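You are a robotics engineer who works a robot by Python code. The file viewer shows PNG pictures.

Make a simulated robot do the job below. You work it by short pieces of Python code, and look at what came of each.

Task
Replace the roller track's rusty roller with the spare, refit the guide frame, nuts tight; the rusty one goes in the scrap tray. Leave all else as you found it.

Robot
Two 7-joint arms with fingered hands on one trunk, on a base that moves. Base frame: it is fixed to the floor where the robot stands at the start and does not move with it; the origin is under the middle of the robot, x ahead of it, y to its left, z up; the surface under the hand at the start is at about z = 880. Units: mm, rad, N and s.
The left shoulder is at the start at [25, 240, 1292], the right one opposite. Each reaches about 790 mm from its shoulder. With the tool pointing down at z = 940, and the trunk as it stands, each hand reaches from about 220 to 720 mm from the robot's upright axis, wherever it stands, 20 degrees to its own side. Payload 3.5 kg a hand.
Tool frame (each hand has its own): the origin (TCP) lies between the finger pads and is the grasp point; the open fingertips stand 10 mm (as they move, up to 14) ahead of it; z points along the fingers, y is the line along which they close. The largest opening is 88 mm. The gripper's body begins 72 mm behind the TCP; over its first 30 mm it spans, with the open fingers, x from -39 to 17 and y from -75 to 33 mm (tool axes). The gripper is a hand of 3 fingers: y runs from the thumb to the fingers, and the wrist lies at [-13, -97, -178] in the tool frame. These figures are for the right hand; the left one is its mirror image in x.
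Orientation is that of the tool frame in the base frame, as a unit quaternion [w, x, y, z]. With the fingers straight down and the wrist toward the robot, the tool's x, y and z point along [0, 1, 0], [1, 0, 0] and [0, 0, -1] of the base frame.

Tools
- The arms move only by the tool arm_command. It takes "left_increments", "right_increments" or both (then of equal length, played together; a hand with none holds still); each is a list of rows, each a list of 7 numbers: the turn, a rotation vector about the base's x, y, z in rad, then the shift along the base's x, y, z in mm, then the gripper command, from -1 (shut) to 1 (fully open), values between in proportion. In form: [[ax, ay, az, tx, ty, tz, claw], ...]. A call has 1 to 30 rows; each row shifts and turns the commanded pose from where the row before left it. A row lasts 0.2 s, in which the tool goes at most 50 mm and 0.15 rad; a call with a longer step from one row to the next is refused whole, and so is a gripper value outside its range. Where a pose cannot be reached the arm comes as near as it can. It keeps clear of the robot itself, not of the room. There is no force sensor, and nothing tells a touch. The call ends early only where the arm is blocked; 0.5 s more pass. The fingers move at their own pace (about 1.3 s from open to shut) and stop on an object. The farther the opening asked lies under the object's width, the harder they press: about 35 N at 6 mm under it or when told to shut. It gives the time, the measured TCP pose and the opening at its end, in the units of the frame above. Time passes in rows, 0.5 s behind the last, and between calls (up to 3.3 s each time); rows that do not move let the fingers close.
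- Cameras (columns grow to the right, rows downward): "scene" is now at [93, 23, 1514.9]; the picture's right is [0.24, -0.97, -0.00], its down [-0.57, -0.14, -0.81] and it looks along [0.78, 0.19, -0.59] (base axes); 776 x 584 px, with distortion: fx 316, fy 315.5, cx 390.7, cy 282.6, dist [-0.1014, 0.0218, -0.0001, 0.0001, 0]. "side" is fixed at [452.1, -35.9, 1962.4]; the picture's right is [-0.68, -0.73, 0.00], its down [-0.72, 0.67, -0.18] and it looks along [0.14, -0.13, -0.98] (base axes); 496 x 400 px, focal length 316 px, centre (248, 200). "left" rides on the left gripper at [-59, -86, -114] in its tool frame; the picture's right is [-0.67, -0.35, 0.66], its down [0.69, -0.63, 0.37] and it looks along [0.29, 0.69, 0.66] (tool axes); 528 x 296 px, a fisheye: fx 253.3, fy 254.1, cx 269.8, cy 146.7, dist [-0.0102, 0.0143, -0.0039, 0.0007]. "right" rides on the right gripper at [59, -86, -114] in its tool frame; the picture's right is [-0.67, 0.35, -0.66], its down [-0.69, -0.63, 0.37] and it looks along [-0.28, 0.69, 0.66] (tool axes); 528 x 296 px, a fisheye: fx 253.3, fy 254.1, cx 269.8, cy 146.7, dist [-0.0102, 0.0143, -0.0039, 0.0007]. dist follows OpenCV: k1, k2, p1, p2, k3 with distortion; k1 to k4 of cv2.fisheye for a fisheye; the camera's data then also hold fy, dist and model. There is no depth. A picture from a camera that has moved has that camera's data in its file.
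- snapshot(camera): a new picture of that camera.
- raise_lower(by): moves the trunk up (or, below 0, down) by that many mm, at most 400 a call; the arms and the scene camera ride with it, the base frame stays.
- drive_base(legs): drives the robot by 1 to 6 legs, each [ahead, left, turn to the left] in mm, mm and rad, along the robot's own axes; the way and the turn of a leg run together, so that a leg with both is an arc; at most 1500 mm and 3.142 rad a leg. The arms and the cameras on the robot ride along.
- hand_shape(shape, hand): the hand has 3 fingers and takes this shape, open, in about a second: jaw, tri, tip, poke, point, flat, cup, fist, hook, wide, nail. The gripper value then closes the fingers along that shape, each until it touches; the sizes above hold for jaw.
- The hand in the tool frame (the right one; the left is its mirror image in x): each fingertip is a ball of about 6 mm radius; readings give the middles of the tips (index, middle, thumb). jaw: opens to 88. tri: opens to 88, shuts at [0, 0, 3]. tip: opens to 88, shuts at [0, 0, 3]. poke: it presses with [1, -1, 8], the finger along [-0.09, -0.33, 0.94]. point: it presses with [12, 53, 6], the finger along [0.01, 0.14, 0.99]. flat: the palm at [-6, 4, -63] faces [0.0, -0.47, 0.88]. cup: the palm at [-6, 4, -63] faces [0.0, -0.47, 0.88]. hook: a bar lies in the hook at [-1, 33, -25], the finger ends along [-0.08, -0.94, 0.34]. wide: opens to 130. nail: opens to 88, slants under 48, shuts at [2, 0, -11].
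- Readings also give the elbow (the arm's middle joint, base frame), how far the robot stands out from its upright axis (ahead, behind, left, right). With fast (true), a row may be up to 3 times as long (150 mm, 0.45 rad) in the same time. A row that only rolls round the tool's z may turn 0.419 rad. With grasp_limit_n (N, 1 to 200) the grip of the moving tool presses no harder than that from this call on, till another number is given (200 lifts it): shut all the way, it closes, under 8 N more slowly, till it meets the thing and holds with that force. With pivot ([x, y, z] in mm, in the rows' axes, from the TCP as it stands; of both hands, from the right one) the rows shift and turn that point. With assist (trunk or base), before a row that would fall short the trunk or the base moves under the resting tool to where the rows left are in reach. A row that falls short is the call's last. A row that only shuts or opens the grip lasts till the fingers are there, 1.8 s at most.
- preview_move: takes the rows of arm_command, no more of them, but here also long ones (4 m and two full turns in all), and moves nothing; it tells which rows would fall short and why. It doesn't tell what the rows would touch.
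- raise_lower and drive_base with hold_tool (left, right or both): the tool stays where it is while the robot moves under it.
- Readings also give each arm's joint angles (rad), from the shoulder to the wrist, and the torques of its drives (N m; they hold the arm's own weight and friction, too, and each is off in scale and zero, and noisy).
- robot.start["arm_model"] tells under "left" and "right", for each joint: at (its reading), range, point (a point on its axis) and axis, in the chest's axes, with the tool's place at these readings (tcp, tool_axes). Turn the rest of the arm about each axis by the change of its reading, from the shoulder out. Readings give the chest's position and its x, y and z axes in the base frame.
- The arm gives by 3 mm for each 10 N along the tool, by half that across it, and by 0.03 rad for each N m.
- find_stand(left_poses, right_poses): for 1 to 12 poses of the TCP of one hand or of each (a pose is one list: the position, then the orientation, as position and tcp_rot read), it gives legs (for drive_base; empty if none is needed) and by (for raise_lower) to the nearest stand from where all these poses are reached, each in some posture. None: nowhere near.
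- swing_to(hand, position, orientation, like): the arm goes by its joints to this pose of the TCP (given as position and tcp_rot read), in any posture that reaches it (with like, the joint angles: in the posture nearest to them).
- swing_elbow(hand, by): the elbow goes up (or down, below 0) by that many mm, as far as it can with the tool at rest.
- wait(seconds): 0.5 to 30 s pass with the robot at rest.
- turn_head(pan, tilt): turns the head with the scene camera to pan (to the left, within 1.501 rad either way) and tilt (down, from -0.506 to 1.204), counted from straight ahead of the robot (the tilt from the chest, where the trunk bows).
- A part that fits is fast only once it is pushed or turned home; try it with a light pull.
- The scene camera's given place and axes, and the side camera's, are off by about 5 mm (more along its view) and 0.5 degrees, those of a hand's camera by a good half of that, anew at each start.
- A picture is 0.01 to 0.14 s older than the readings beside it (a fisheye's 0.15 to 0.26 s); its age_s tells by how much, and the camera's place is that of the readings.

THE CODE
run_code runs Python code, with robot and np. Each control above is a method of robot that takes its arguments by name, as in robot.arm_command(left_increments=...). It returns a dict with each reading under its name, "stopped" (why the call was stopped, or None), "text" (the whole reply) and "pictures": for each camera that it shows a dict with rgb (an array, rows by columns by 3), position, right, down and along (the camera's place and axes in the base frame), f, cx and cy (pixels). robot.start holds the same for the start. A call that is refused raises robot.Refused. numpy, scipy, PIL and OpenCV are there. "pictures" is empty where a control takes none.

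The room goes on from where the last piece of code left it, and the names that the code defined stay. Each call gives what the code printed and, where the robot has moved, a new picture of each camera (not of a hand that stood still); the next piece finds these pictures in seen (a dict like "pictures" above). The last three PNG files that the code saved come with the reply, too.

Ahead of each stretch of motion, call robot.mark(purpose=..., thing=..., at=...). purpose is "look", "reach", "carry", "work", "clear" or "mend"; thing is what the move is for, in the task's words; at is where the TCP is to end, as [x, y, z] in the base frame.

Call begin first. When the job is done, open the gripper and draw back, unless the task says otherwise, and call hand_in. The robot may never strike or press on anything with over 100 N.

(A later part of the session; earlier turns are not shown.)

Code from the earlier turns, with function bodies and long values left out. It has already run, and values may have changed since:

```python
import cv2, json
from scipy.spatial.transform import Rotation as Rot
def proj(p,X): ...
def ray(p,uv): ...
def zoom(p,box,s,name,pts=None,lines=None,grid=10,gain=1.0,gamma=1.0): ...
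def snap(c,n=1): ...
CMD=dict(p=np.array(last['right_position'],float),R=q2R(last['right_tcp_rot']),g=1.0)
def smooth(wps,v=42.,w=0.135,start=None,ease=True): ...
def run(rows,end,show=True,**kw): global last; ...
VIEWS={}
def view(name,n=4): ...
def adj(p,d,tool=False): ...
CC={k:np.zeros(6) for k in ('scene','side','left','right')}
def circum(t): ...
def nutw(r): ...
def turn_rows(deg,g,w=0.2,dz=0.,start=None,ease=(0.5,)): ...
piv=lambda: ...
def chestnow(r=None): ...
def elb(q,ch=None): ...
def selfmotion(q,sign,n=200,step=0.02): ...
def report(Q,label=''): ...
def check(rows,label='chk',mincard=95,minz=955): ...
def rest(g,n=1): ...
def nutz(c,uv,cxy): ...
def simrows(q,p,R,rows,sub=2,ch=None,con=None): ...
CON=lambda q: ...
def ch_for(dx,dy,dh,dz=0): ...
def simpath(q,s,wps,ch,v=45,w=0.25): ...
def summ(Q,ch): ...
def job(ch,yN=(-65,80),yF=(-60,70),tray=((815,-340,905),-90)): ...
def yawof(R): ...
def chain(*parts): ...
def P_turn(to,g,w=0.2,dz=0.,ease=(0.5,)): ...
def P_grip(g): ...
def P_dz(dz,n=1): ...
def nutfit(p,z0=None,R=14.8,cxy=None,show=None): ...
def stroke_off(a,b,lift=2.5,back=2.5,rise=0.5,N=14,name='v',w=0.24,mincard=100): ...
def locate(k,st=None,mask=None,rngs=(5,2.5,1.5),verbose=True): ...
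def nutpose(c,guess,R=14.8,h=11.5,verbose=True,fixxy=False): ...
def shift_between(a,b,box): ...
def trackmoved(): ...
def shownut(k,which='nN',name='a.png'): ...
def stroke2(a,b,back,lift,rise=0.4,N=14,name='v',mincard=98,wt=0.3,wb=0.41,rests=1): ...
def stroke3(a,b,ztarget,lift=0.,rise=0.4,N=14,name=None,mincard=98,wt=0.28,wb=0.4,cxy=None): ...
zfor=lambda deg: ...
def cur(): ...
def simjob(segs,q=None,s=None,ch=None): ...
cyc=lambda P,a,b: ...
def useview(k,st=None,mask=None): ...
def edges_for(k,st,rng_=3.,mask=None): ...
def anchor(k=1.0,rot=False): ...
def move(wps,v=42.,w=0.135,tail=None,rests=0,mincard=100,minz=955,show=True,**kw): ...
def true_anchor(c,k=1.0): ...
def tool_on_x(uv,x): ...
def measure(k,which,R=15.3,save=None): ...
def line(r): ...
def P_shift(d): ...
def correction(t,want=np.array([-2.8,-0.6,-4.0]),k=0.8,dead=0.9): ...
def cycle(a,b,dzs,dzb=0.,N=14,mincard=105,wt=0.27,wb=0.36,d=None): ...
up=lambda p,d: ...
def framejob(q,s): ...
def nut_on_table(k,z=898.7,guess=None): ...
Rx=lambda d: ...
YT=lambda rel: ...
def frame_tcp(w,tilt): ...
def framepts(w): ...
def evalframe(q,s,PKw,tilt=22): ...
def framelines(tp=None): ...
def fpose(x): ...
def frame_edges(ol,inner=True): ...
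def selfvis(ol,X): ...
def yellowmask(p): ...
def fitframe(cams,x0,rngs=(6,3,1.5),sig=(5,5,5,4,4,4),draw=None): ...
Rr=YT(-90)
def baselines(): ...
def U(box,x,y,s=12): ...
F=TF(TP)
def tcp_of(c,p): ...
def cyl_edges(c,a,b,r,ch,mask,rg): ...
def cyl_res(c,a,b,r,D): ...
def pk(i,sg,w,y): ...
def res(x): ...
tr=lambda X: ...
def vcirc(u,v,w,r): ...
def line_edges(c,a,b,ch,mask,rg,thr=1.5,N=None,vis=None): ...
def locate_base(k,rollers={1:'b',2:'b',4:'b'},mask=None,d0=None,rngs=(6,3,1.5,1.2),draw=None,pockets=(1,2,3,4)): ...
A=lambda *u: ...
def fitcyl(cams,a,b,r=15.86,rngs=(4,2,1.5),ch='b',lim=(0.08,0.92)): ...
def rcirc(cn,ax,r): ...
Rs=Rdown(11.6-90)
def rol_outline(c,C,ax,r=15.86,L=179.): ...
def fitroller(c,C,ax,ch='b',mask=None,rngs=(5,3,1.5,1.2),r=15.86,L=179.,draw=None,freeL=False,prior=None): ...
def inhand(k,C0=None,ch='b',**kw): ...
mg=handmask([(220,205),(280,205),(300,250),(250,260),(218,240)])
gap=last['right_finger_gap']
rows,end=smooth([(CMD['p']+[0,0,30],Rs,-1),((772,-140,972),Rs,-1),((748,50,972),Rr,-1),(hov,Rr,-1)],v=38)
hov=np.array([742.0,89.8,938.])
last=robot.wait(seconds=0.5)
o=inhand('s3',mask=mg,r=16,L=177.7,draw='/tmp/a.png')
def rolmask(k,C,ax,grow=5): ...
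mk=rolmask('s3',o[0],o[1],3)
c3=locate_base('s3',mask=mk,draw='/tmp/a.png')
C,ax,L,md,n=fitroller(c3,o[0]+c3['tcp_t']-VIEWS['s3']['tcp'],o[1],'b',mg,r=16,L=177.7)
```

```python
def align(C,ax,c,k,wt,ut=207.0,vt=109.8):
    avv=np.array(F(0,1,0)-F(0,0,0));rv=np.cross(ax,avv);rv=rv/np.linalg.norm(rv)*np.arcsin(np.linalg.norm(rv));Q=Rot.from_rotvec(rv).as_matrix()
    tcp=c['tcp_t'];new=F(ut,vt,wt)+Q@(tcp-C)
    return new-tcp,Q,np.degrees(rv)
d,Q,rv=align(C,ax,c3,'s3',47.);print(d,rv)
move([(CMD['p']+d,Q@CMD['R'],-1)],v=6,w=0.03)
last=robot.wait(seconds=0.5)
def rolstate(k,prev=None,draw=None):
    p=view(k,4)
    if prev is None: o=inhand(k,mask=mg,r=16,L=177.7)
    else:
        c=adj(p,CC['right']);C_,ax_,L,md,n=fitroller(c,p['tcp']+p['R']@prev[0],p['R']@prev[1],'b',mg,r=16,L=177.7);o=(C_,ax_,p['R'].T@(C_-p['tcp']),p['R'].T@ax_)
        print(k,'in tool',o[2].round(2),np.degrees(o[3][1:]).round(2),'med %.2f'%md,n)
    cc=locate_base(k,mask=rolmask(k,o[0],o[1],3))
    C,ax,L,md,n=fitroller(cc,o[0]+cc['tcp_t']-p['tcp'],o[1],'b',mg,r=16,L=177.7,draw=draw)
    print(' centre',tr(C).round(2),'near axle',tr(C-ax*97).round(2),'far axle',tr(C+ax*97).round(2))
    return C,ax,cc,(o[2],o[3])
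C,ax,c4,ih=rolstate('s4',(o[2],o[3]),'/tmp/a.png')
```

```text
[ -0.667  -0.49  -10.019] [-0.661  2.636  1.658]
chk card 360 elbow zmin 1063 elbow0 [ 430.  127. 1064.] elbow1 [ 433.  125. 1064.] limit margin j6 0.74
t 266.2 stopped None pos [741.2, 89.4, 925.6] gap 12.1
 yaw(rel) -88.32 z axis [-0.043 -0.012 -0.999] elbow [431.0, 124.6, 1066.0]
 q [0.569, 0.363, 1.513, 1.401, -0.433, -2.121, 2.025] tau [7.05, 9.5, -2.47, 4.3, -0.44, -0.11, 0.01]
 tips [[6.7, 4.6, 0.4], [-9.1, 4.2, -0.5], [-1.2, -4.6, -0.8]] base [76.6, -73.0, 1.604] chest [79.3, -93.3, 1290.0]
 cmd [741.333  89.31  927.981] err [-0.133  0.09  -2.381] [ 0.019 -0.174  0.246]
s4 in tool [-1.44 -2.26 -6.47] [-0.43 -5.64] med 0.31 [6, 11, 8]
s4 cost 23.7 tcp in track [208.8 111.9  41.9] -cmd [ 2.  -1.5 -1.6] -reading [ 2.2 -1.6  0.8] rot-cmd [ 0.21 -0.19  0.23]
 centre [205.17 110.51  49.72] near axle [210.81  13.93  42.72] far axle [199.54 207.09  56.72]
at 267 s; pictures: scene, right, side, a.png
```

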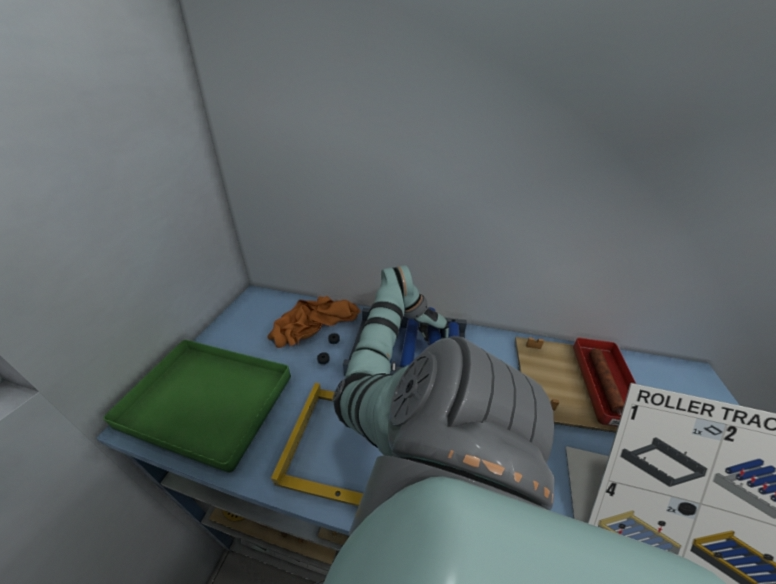

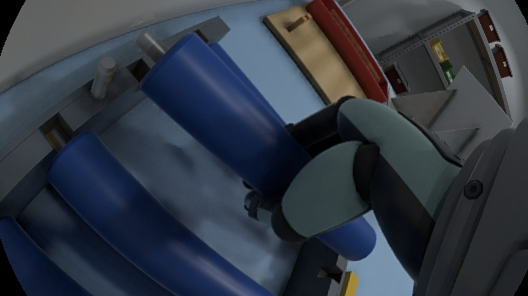

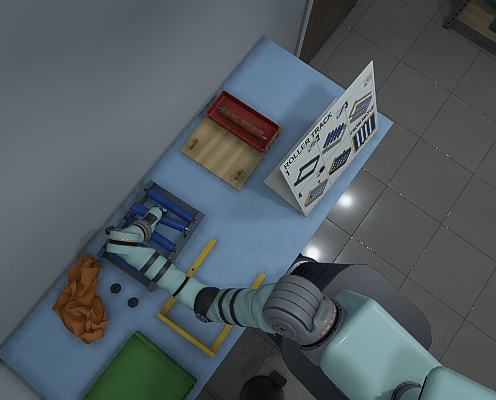

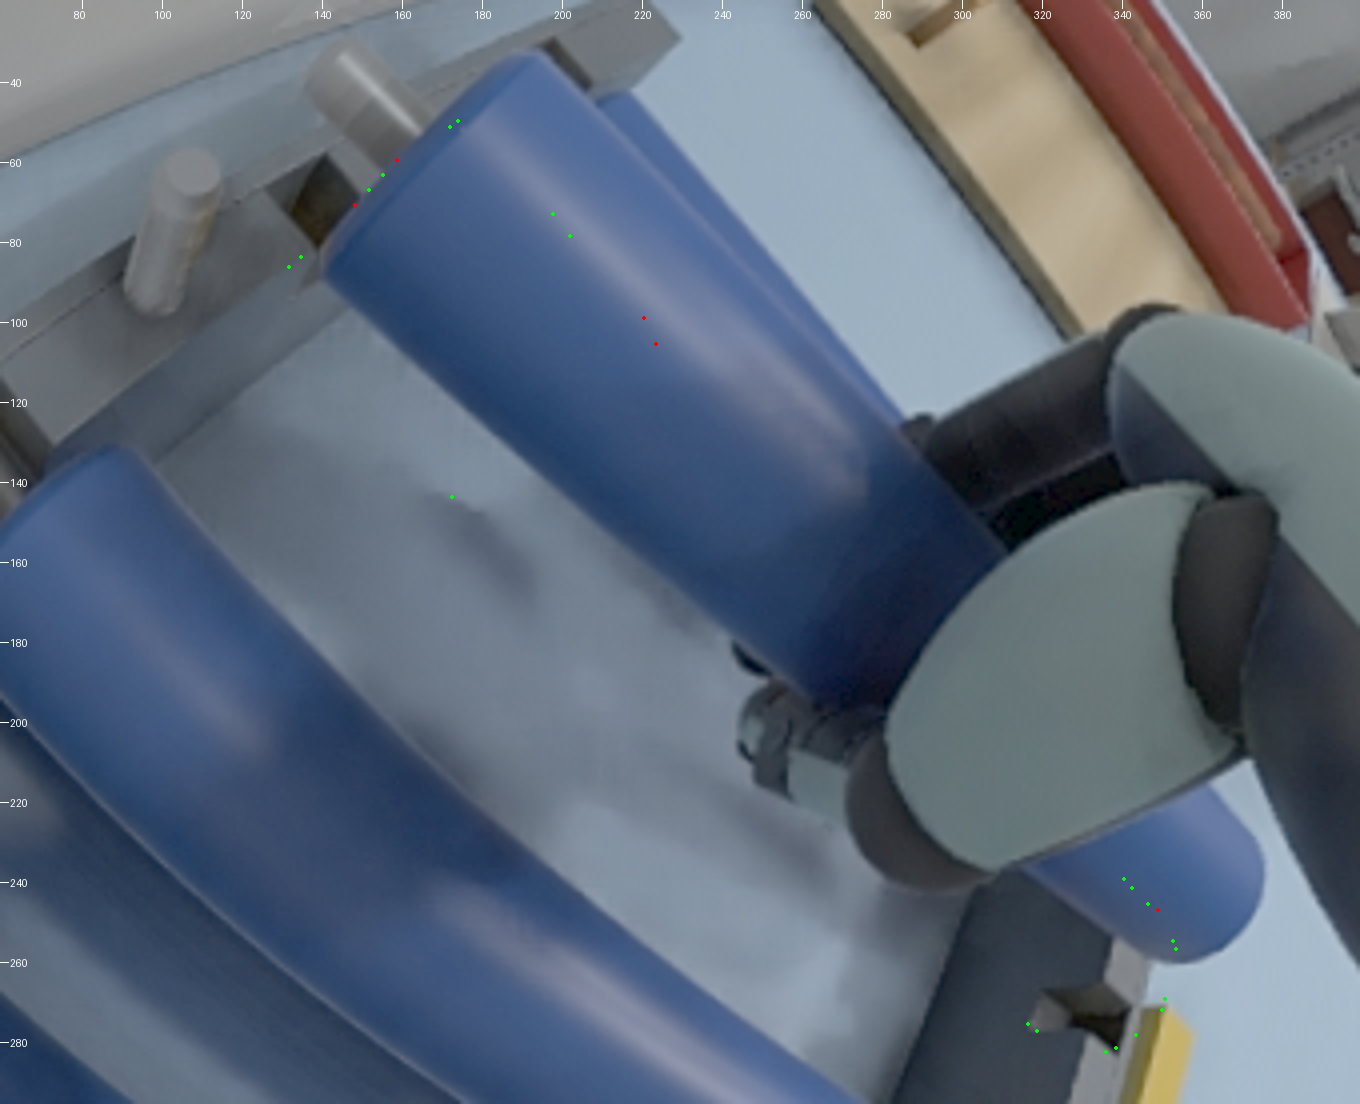

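```python
p=VIEWS['s4'];c=adj(p,CC['right'])
mw=np.zeros((296,528),np.uint8);cv2.fillPoly(mw,[np.array([(236,176),(255,176),(278,190),(290,170),(300,152),(280,128),(284,115),(335,90),(360,88),(420,108),(470,150),(490,125),(528,105),(528,296),(410,296),(372,212),(366,218),(318,240),(280,248),(240,215)],np.int32)],1)
# initial guess from hand-picked outline points
U_side=[(160,108),(200,143),(245,180),(215,54),(250,88),(280,127),(325,243),(340,253),(368,220)]
U_far=[(150,69),(170,48),(185,36)];U_near=[(375,236),(370,251),(358,259)]
def rs(x):
    C_=p['tcp']+p['R']@x[:3];a_=p['R']@np.array([1,x[3],x[4]]);a_/=np.linalg.norm(a_);X,T,K=rol_outline(c,C_,a_,16,177.7);uv=proj(c,X);r=[]
    from scipy.spatial import cKDTree
    for U,kk in((U_side,0),(U_far,1),(U_near,-1)):
        Z=uv[K==kk];Z=np.vstack([np.linspace(Z[i],Z[i+1],10) for i in range(len(Z)-1) if np.linalg.norm(Z[i+1]-Z[i])<20]);r+=list(cKDTree(Z).query(np.array(U,float))[0])
    return np.array(r)
from scipy.optimize import minimize
s=minimize(lambda x:(rs(x*np.array([1,1,1,.01,.01]))**2).sum(),[-1,0,-22,0,0],method='Nelder-Mead',options=dict(maxiter=1500,initial_simplex=np.array([-1,0,-22,0,0])+np.vstack([np.zeros(5),np.eye(5)*3])));x=s.x*np.array([1,1,1,.01,.01]);print(x,s.fun)
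a0=np.array([1,x[3],x[4]]);a0/=np.linalg.norm(a0)
mg_old=mg;mg=mw
C,ax,c4,ih=rolstate('s4',(x[:3],a0),'/tmp/a.png')
```

```text
[ -3.384   3.321 -24.567  -0.173  -0.134] 15.562800706017596
s4 in tool [ -3.28   3.38 -23.9 ] [-8.94 -6.94] med 0.16 [16, 36, 14]
s4 cost 23.9 tcp in track [208.6 111.8  42. ] -cmd [ 1.8 -1.4 -1.4] -reading [ 1.9 -1.5  0.9] rot-cmd [ 0.3  -0.19  0.19]
 centre [212.18 109.62  66.05] near axle [230.35  14.65  58.29] far axle [194.01 204.58  73.81]
at 267 s; pictures: a.png
```

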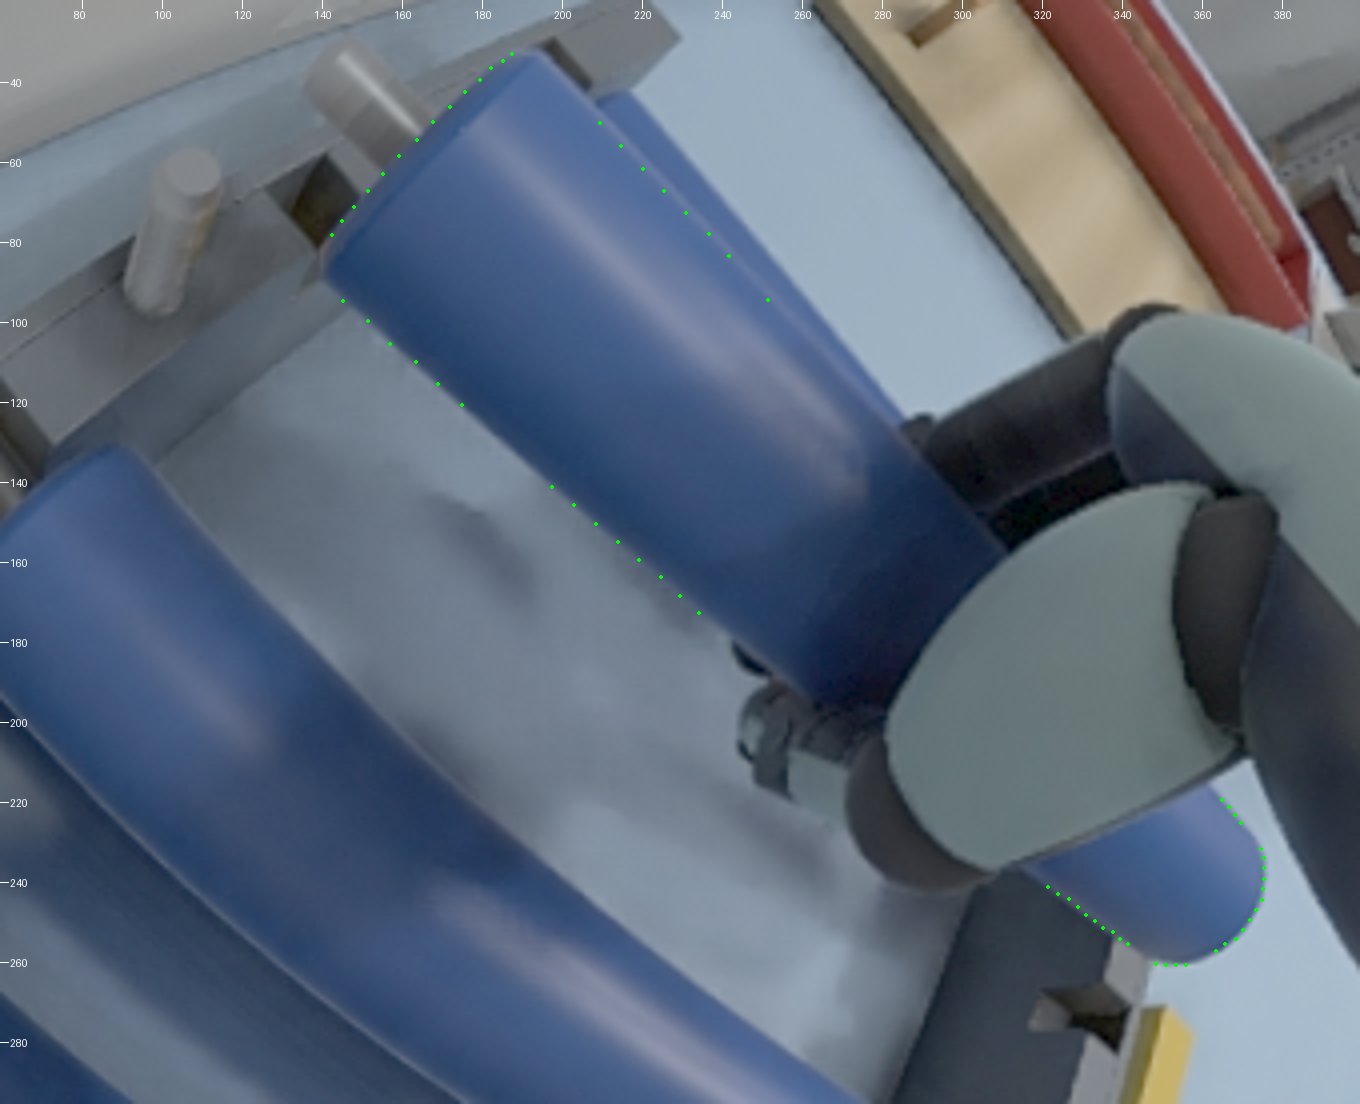

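```python
C,ax,c5,ih=rolstate('s5',ih)
def ontool(k,uv,x0):
    p=VIEWS[k];c=adj(p,CC['right']);o=p['R'].T@(c['position']-p['tcp']);d=p['R'].T@ray(c,np.array(uv,float));t=(x0-o[0])/d[0];return (o+t*d).round(1)
items=[]
for k in ['s5','s1']:
    p=VIEWS[k];c=adj(p,CC['right']);Ls=[]
    for y in range(-50,51,10): Ls.append([p['tcp']+p['R']@np.array([0,y,z]) for z in np.linspace(-60,10,15)])
    for z in range(-60,11,10): Ls.append([p['tcp']+p['R']@np.array([0,y,z]) for y in np.linspace(-50,50,15)])
    zoom(c,(200,70,400,296),5,'/tmp/%s.png'%k,gamma=0.5,grid=20,lines=Ls,pts=np.array([p['tcp']+p['R']@t for t in p['tips']]))
s1=snap('scene',4);zoom(s1,(370,255,480,365),9,'/tmp/sc.png',gamma=0.6)
```

```text
s5 in tool [ -3.28   3.39 -23.89] [-8.94 -6.93] med 0.18 [17, 38, 14]
s5 cost 23.9 tcp in track [208.7 111.9  41.9] -cmd [ 1.9 -1.4 -1.6] -reading [ 2.1 -1.5  0.8] rot-cmd [ 0.1  -0.13  0.13]
 centre [212.21 109.78  65.89] near axle [230.3   14.77  58.41] far axle [194.12 204.78  73.37]
at 267 s; pictures: s5.png, s1.png, sc.png
```

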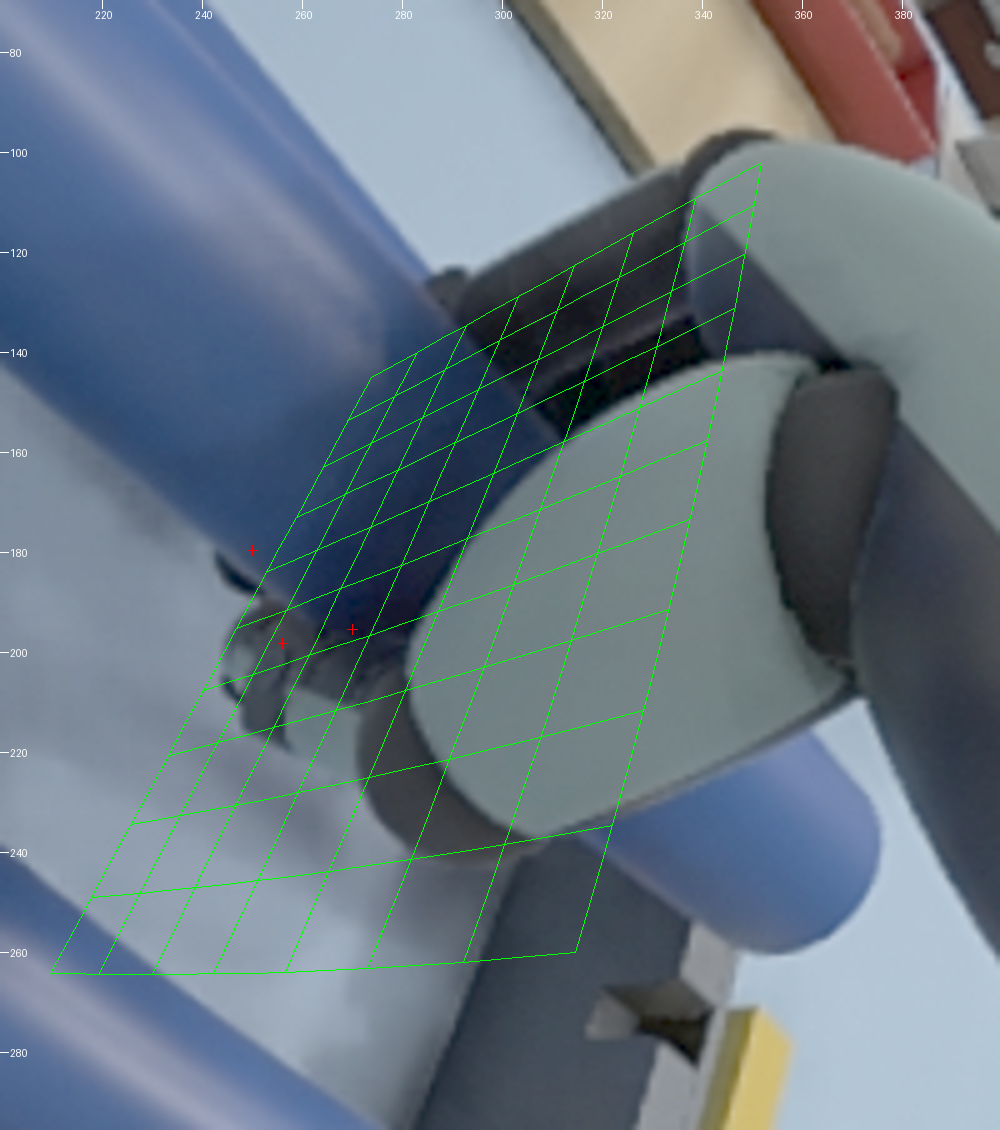

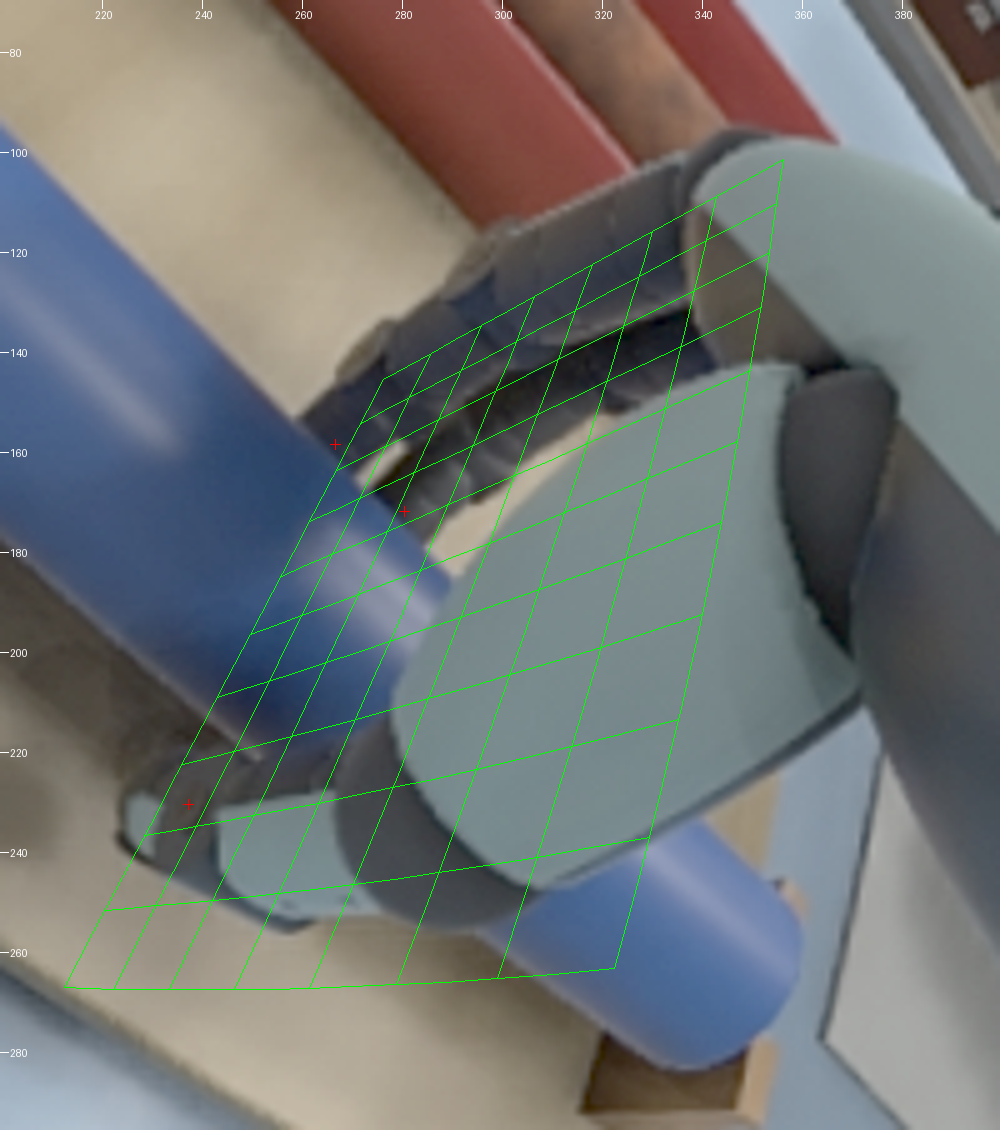

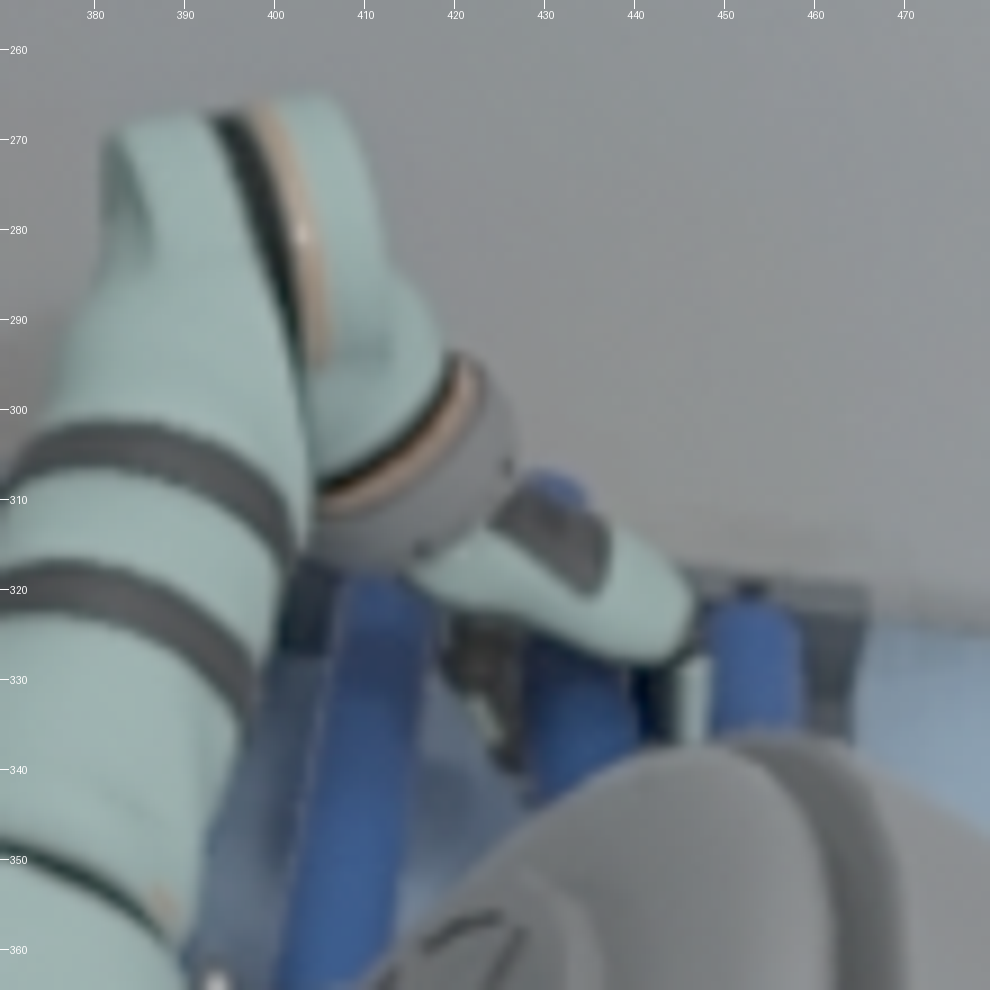

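```python
d,Q,rv=align(C,ax,c5,'s5',49.5);print(d,rv)
robot.mark(purpose='carry',thing='spare roller',at=[float(x) for x in np.array(last['right_position'])+d+[0,0,-12]])
Rn=Q@CMD['R'];Rh=Rot.from_rotvec(np.radians(rv)*0.75).as_matrix()@CMD['R']
move([(CMD['p']+d*[.75,.75,.4],Rh,-1),(CMD['p']+d,Rn,-1)],v=6,w=0.05)
last=robot.wait(seconds=0.5)
C,ax,c6,ih=rolstate('s6',ih,'/tmp/a.png')
```

```text
[ -2.38    4.483 -16.505] [ -1.083   4.317 -10.759]
chk card 361 elbow zmin 1067 elbow0 [ 436.  127. 1068.] elbow1 [ 458.  137. 1088.] limit margin j6 0.68
t 268.3 stopped None pos [741.2, 93.6, 908.6] gap 11.2
 yaw(rel) -99.11 z axis [-0.121 -0.017 -0.992] elbow [456.1, 135.9, 1089.5]
 q [0.644, 0.475, 1.634, 1.168, -0.518, -2.178, 2.239] tau [7.1, 10.37, -3.09, 3.84, -0.44, -0.18, -0.05]
 tips [[1.4, 6.0, 0.6], [-9.2, 0.6, -2.3], [2.0, -5.9, 0.2]] base [76.6, -73.0, 1.604] chest [79.6, -93.2, 1290.0]
 cmd [738.953  93.793 911.476] err [ 2.247 -0.193 -2.876] [-0.109 -0.144  0.209]
s6 in tool [ -2.85   6.05 -22.58] [-10.77  -6.42] med 0.21 [2, 4, 10]
s6 cost 25.8 tcp in track [203.9 113.2  26.2] -cmd [ 4.5 -0.9 -0.8] -reading [ 2.4 -1.2  2.2] rot-cmd [-0.15 -0.48  0.31]
 centre [215.39 112.97  45.38] near axle [219.71  16.07  44.39] far axle [211.06 209.87  46.37]
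at 269 s; pictures: scene, right, side, a.png
```

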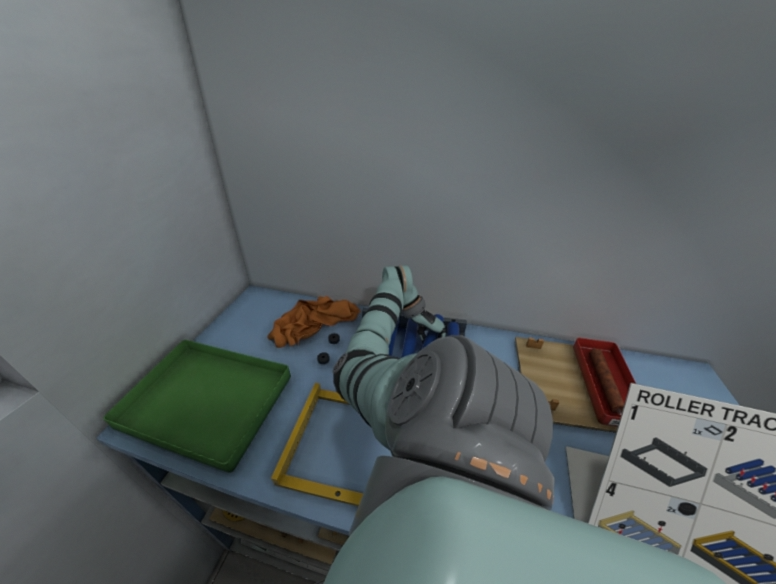

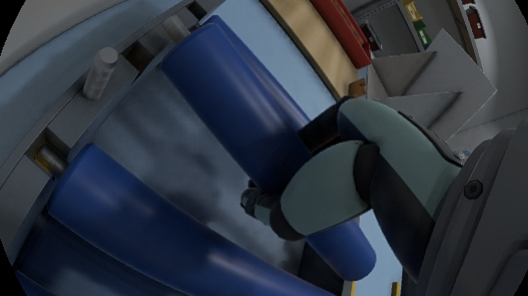

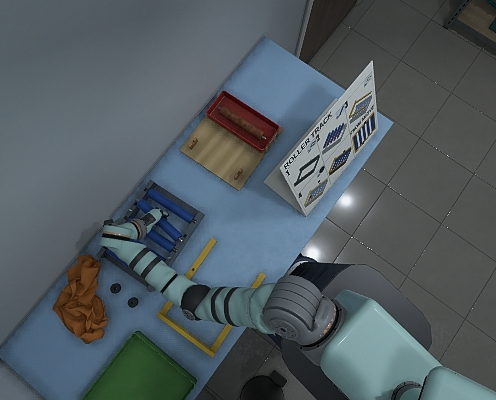

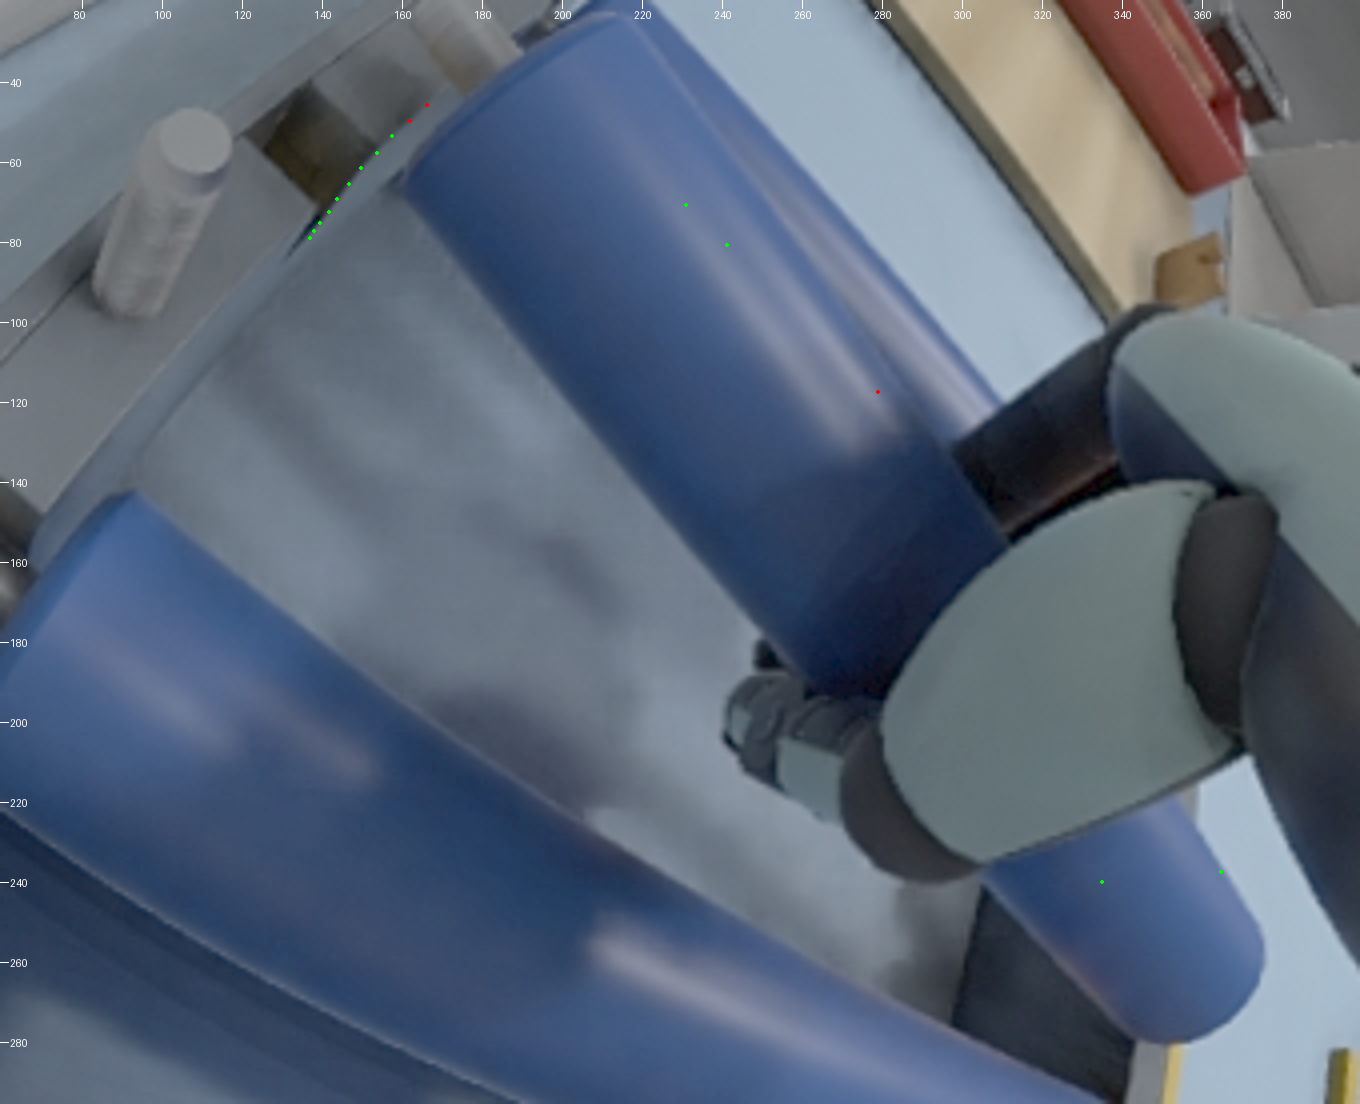

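```python
from scipy.spatial import cKDTree
def guess(k,U_side,U_far,U_near,x0):
    p=VIEWS[k];c=adj(p,CC['right'])
    def rs(x):
        C_=p['tcp']+p['R']@x[:3];a_=p['R']@np.array([1,x[3],x[4]]);a_/=np.linalg.norm(a_);X,T,K=rol_outline(c,C_,a_,16,177.7);uv=proj(c,X);r=[]
        for U,kk in((U_side,0),(U_far,1),(U_near,-1)):
            Z=uv[K==kk];Z=np.vstack([np.linspace(Z[i],Z[i+1],10) for i in range(len(Z)-1) if np.linalg.norm(Z[i+1]-Z[i])<20]);r+=list(cKDTree(Z).query(np.array(U,float))[0])
        return np.array(r)
    x0=np.array(x0,float);sc=np.array([1,1,1,.01,.01])
    s=minimize(lambda x:(rs(x*sc)**2).sum(),x0,method='Nelder-Mead',options=dict(maxiter=2500,initial_simplex=x0+np.vstack([np.zeros(5),np.eye(5)*3])));x=s.x*sc;print(x,s.fun)
    a0=np.array([1,x[3],x[4]]);return x[:3],a0/np.linalg.norm(a0)
ih=guess('s6',[(170,78),(210,128),(248,173),(235,46),(270,96),(297,133),(315,246),(335,268),(364,237)],[(170,52),(186,36),(205,24)],[(375,258),(369,273),(355,280)],[-2,3,-22,5,0])
C,ax,c6,ih=rolstate('s6',ih,'/tmp/a.png')
s2=snap('side',4);zoom(s2,(90,170,220,300),8,'/tmp/b.png',gamma=0.7)
```

```text
[ -6.984   4.065 -23.821   0.024  -0.129] 13.667348703965114
s6 in tool [ -7.15   2.36 -24.52] [ 0.56 -7.93] med 0.27 [18, 43, 11]
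s6 cost 15.5 tcp in track [203.7 113.1  26.7] -cmd [ 4.2 -0.8 -0.3] -reading [ 2.2 -1.1  2.7] rot-cmd [-0.07 -0.15  0.24]
 centre [205.26 108.66  51.93] near axle [189.38  12.98  50.35] far axle [221.15 204.34  53.52]
at 269 s; pictures: a.png, b.png
```

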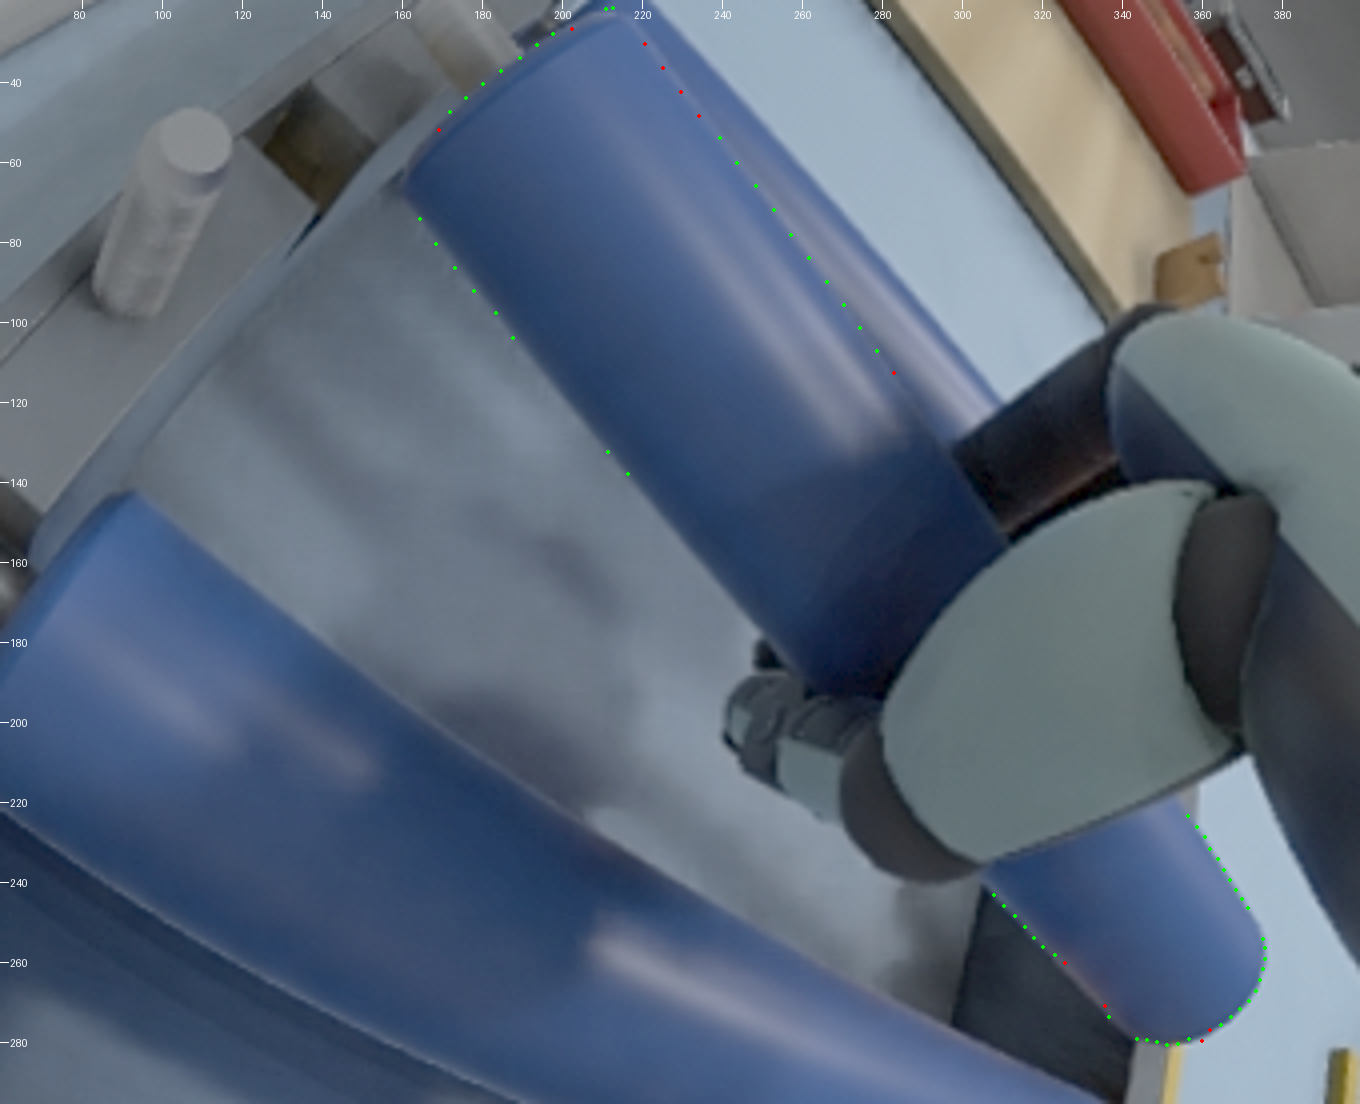

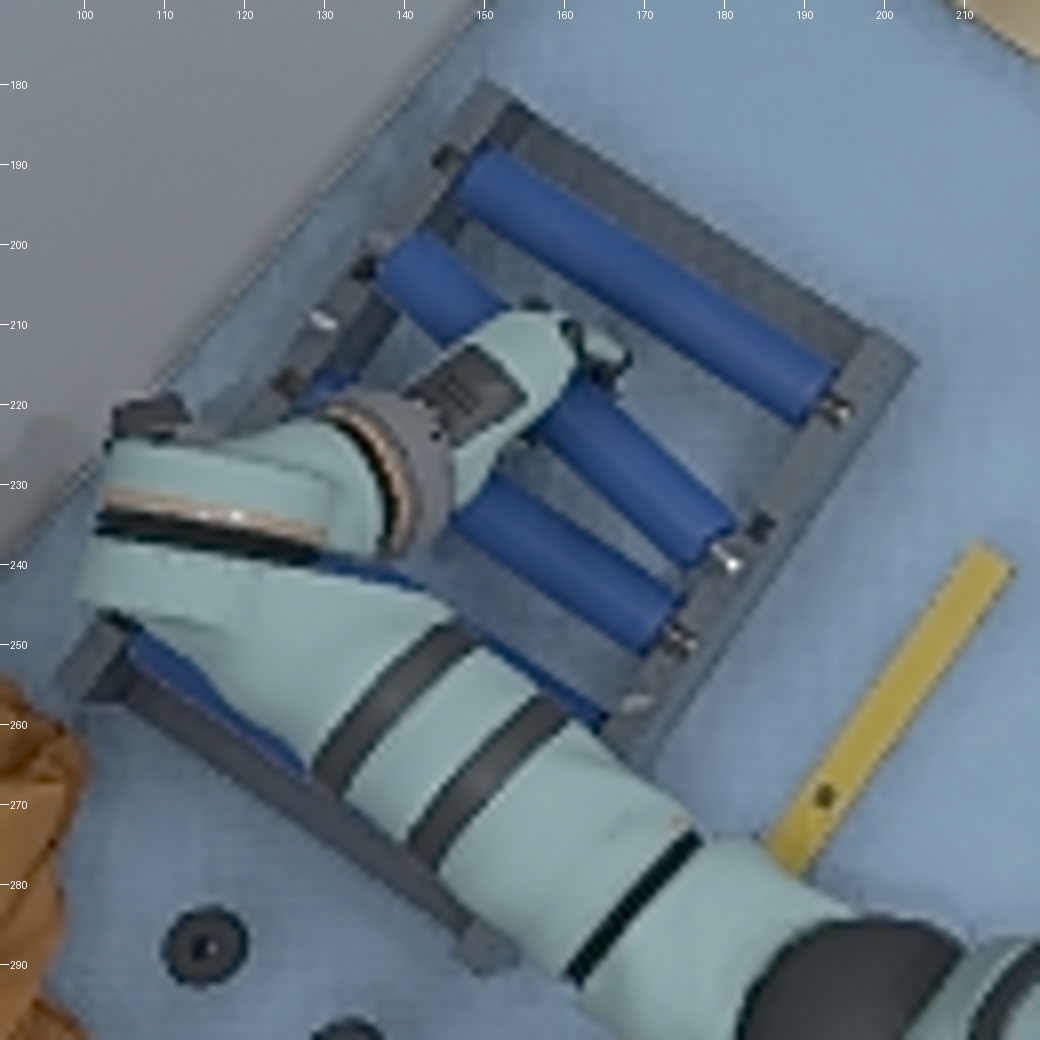

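```python
d,Q,rv=align(C,ax,c6,'s6',49.);print(d,rv)
robot.mark(purpose='mend',thing='spare roller',at=[float(x) for x in np.array(last['right_position'])+d])
move([(CMD['p']+d,Q@CMD['R'],-1)],v=6,w=0.06)
last=robot.wait(seconds=0.5)
C,ax,c7,ih=rolstate('s7',ih,'/tmp/a.png')
```

```text
[ 0.658 -0.94  -3.001] [-0.229  0.913  9.423]
chk card 359 elbow zmin 1073 elbow0 [ 456.  136. 1086.] elbow1 [ 448.  127. 1074.] limit margin j6 0.69
t 269.9 stopped None pos [740.9, 91.9, 907.2] gap 10.7
 yaw(rel) -89.52 z axis [-0.135 -0.044 -0.99 ] elbow [447.9, 124.6, 1070.7]
 q [0.581, 0.426, 1.543, 1.234, -0.442, -2.159, 2.089] tau [7.19, 11.16, -2.42, 3.93, -0.42, -0.26, 0.02]
 tips [[3.2, 4.9, 1.3], [-9.4, 1.5, -2.8], [0.2, -5.9, 0.5]] base [76.6, -73.0, 1.604] chest [79.1, -92.9, 1289.2]
 cmd [739.61   92.853 908.476] err [ 1.29  -0.953 -1.276] [-0.138  0.031  0.37 ]
s7 in tool [ -2.07  11.81 -20.31] [ 4.97 -1.83] med 0.27 [11, 13, 8]
s7 cost 24.0 tcp in track [205.2 112.   24.6] -cmd [ 2.9 -1.5  0.6] -reading [ 1.6 -0.6  1.8] rot-cmd [0.09 0.22 0.21]
 centre [212.9  111.57  47.39] near axle [212.25  14.83  54.51] far axle [213.56 208.3   40.26]
at 270 s; pictures: scene, right, side, a.png
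```

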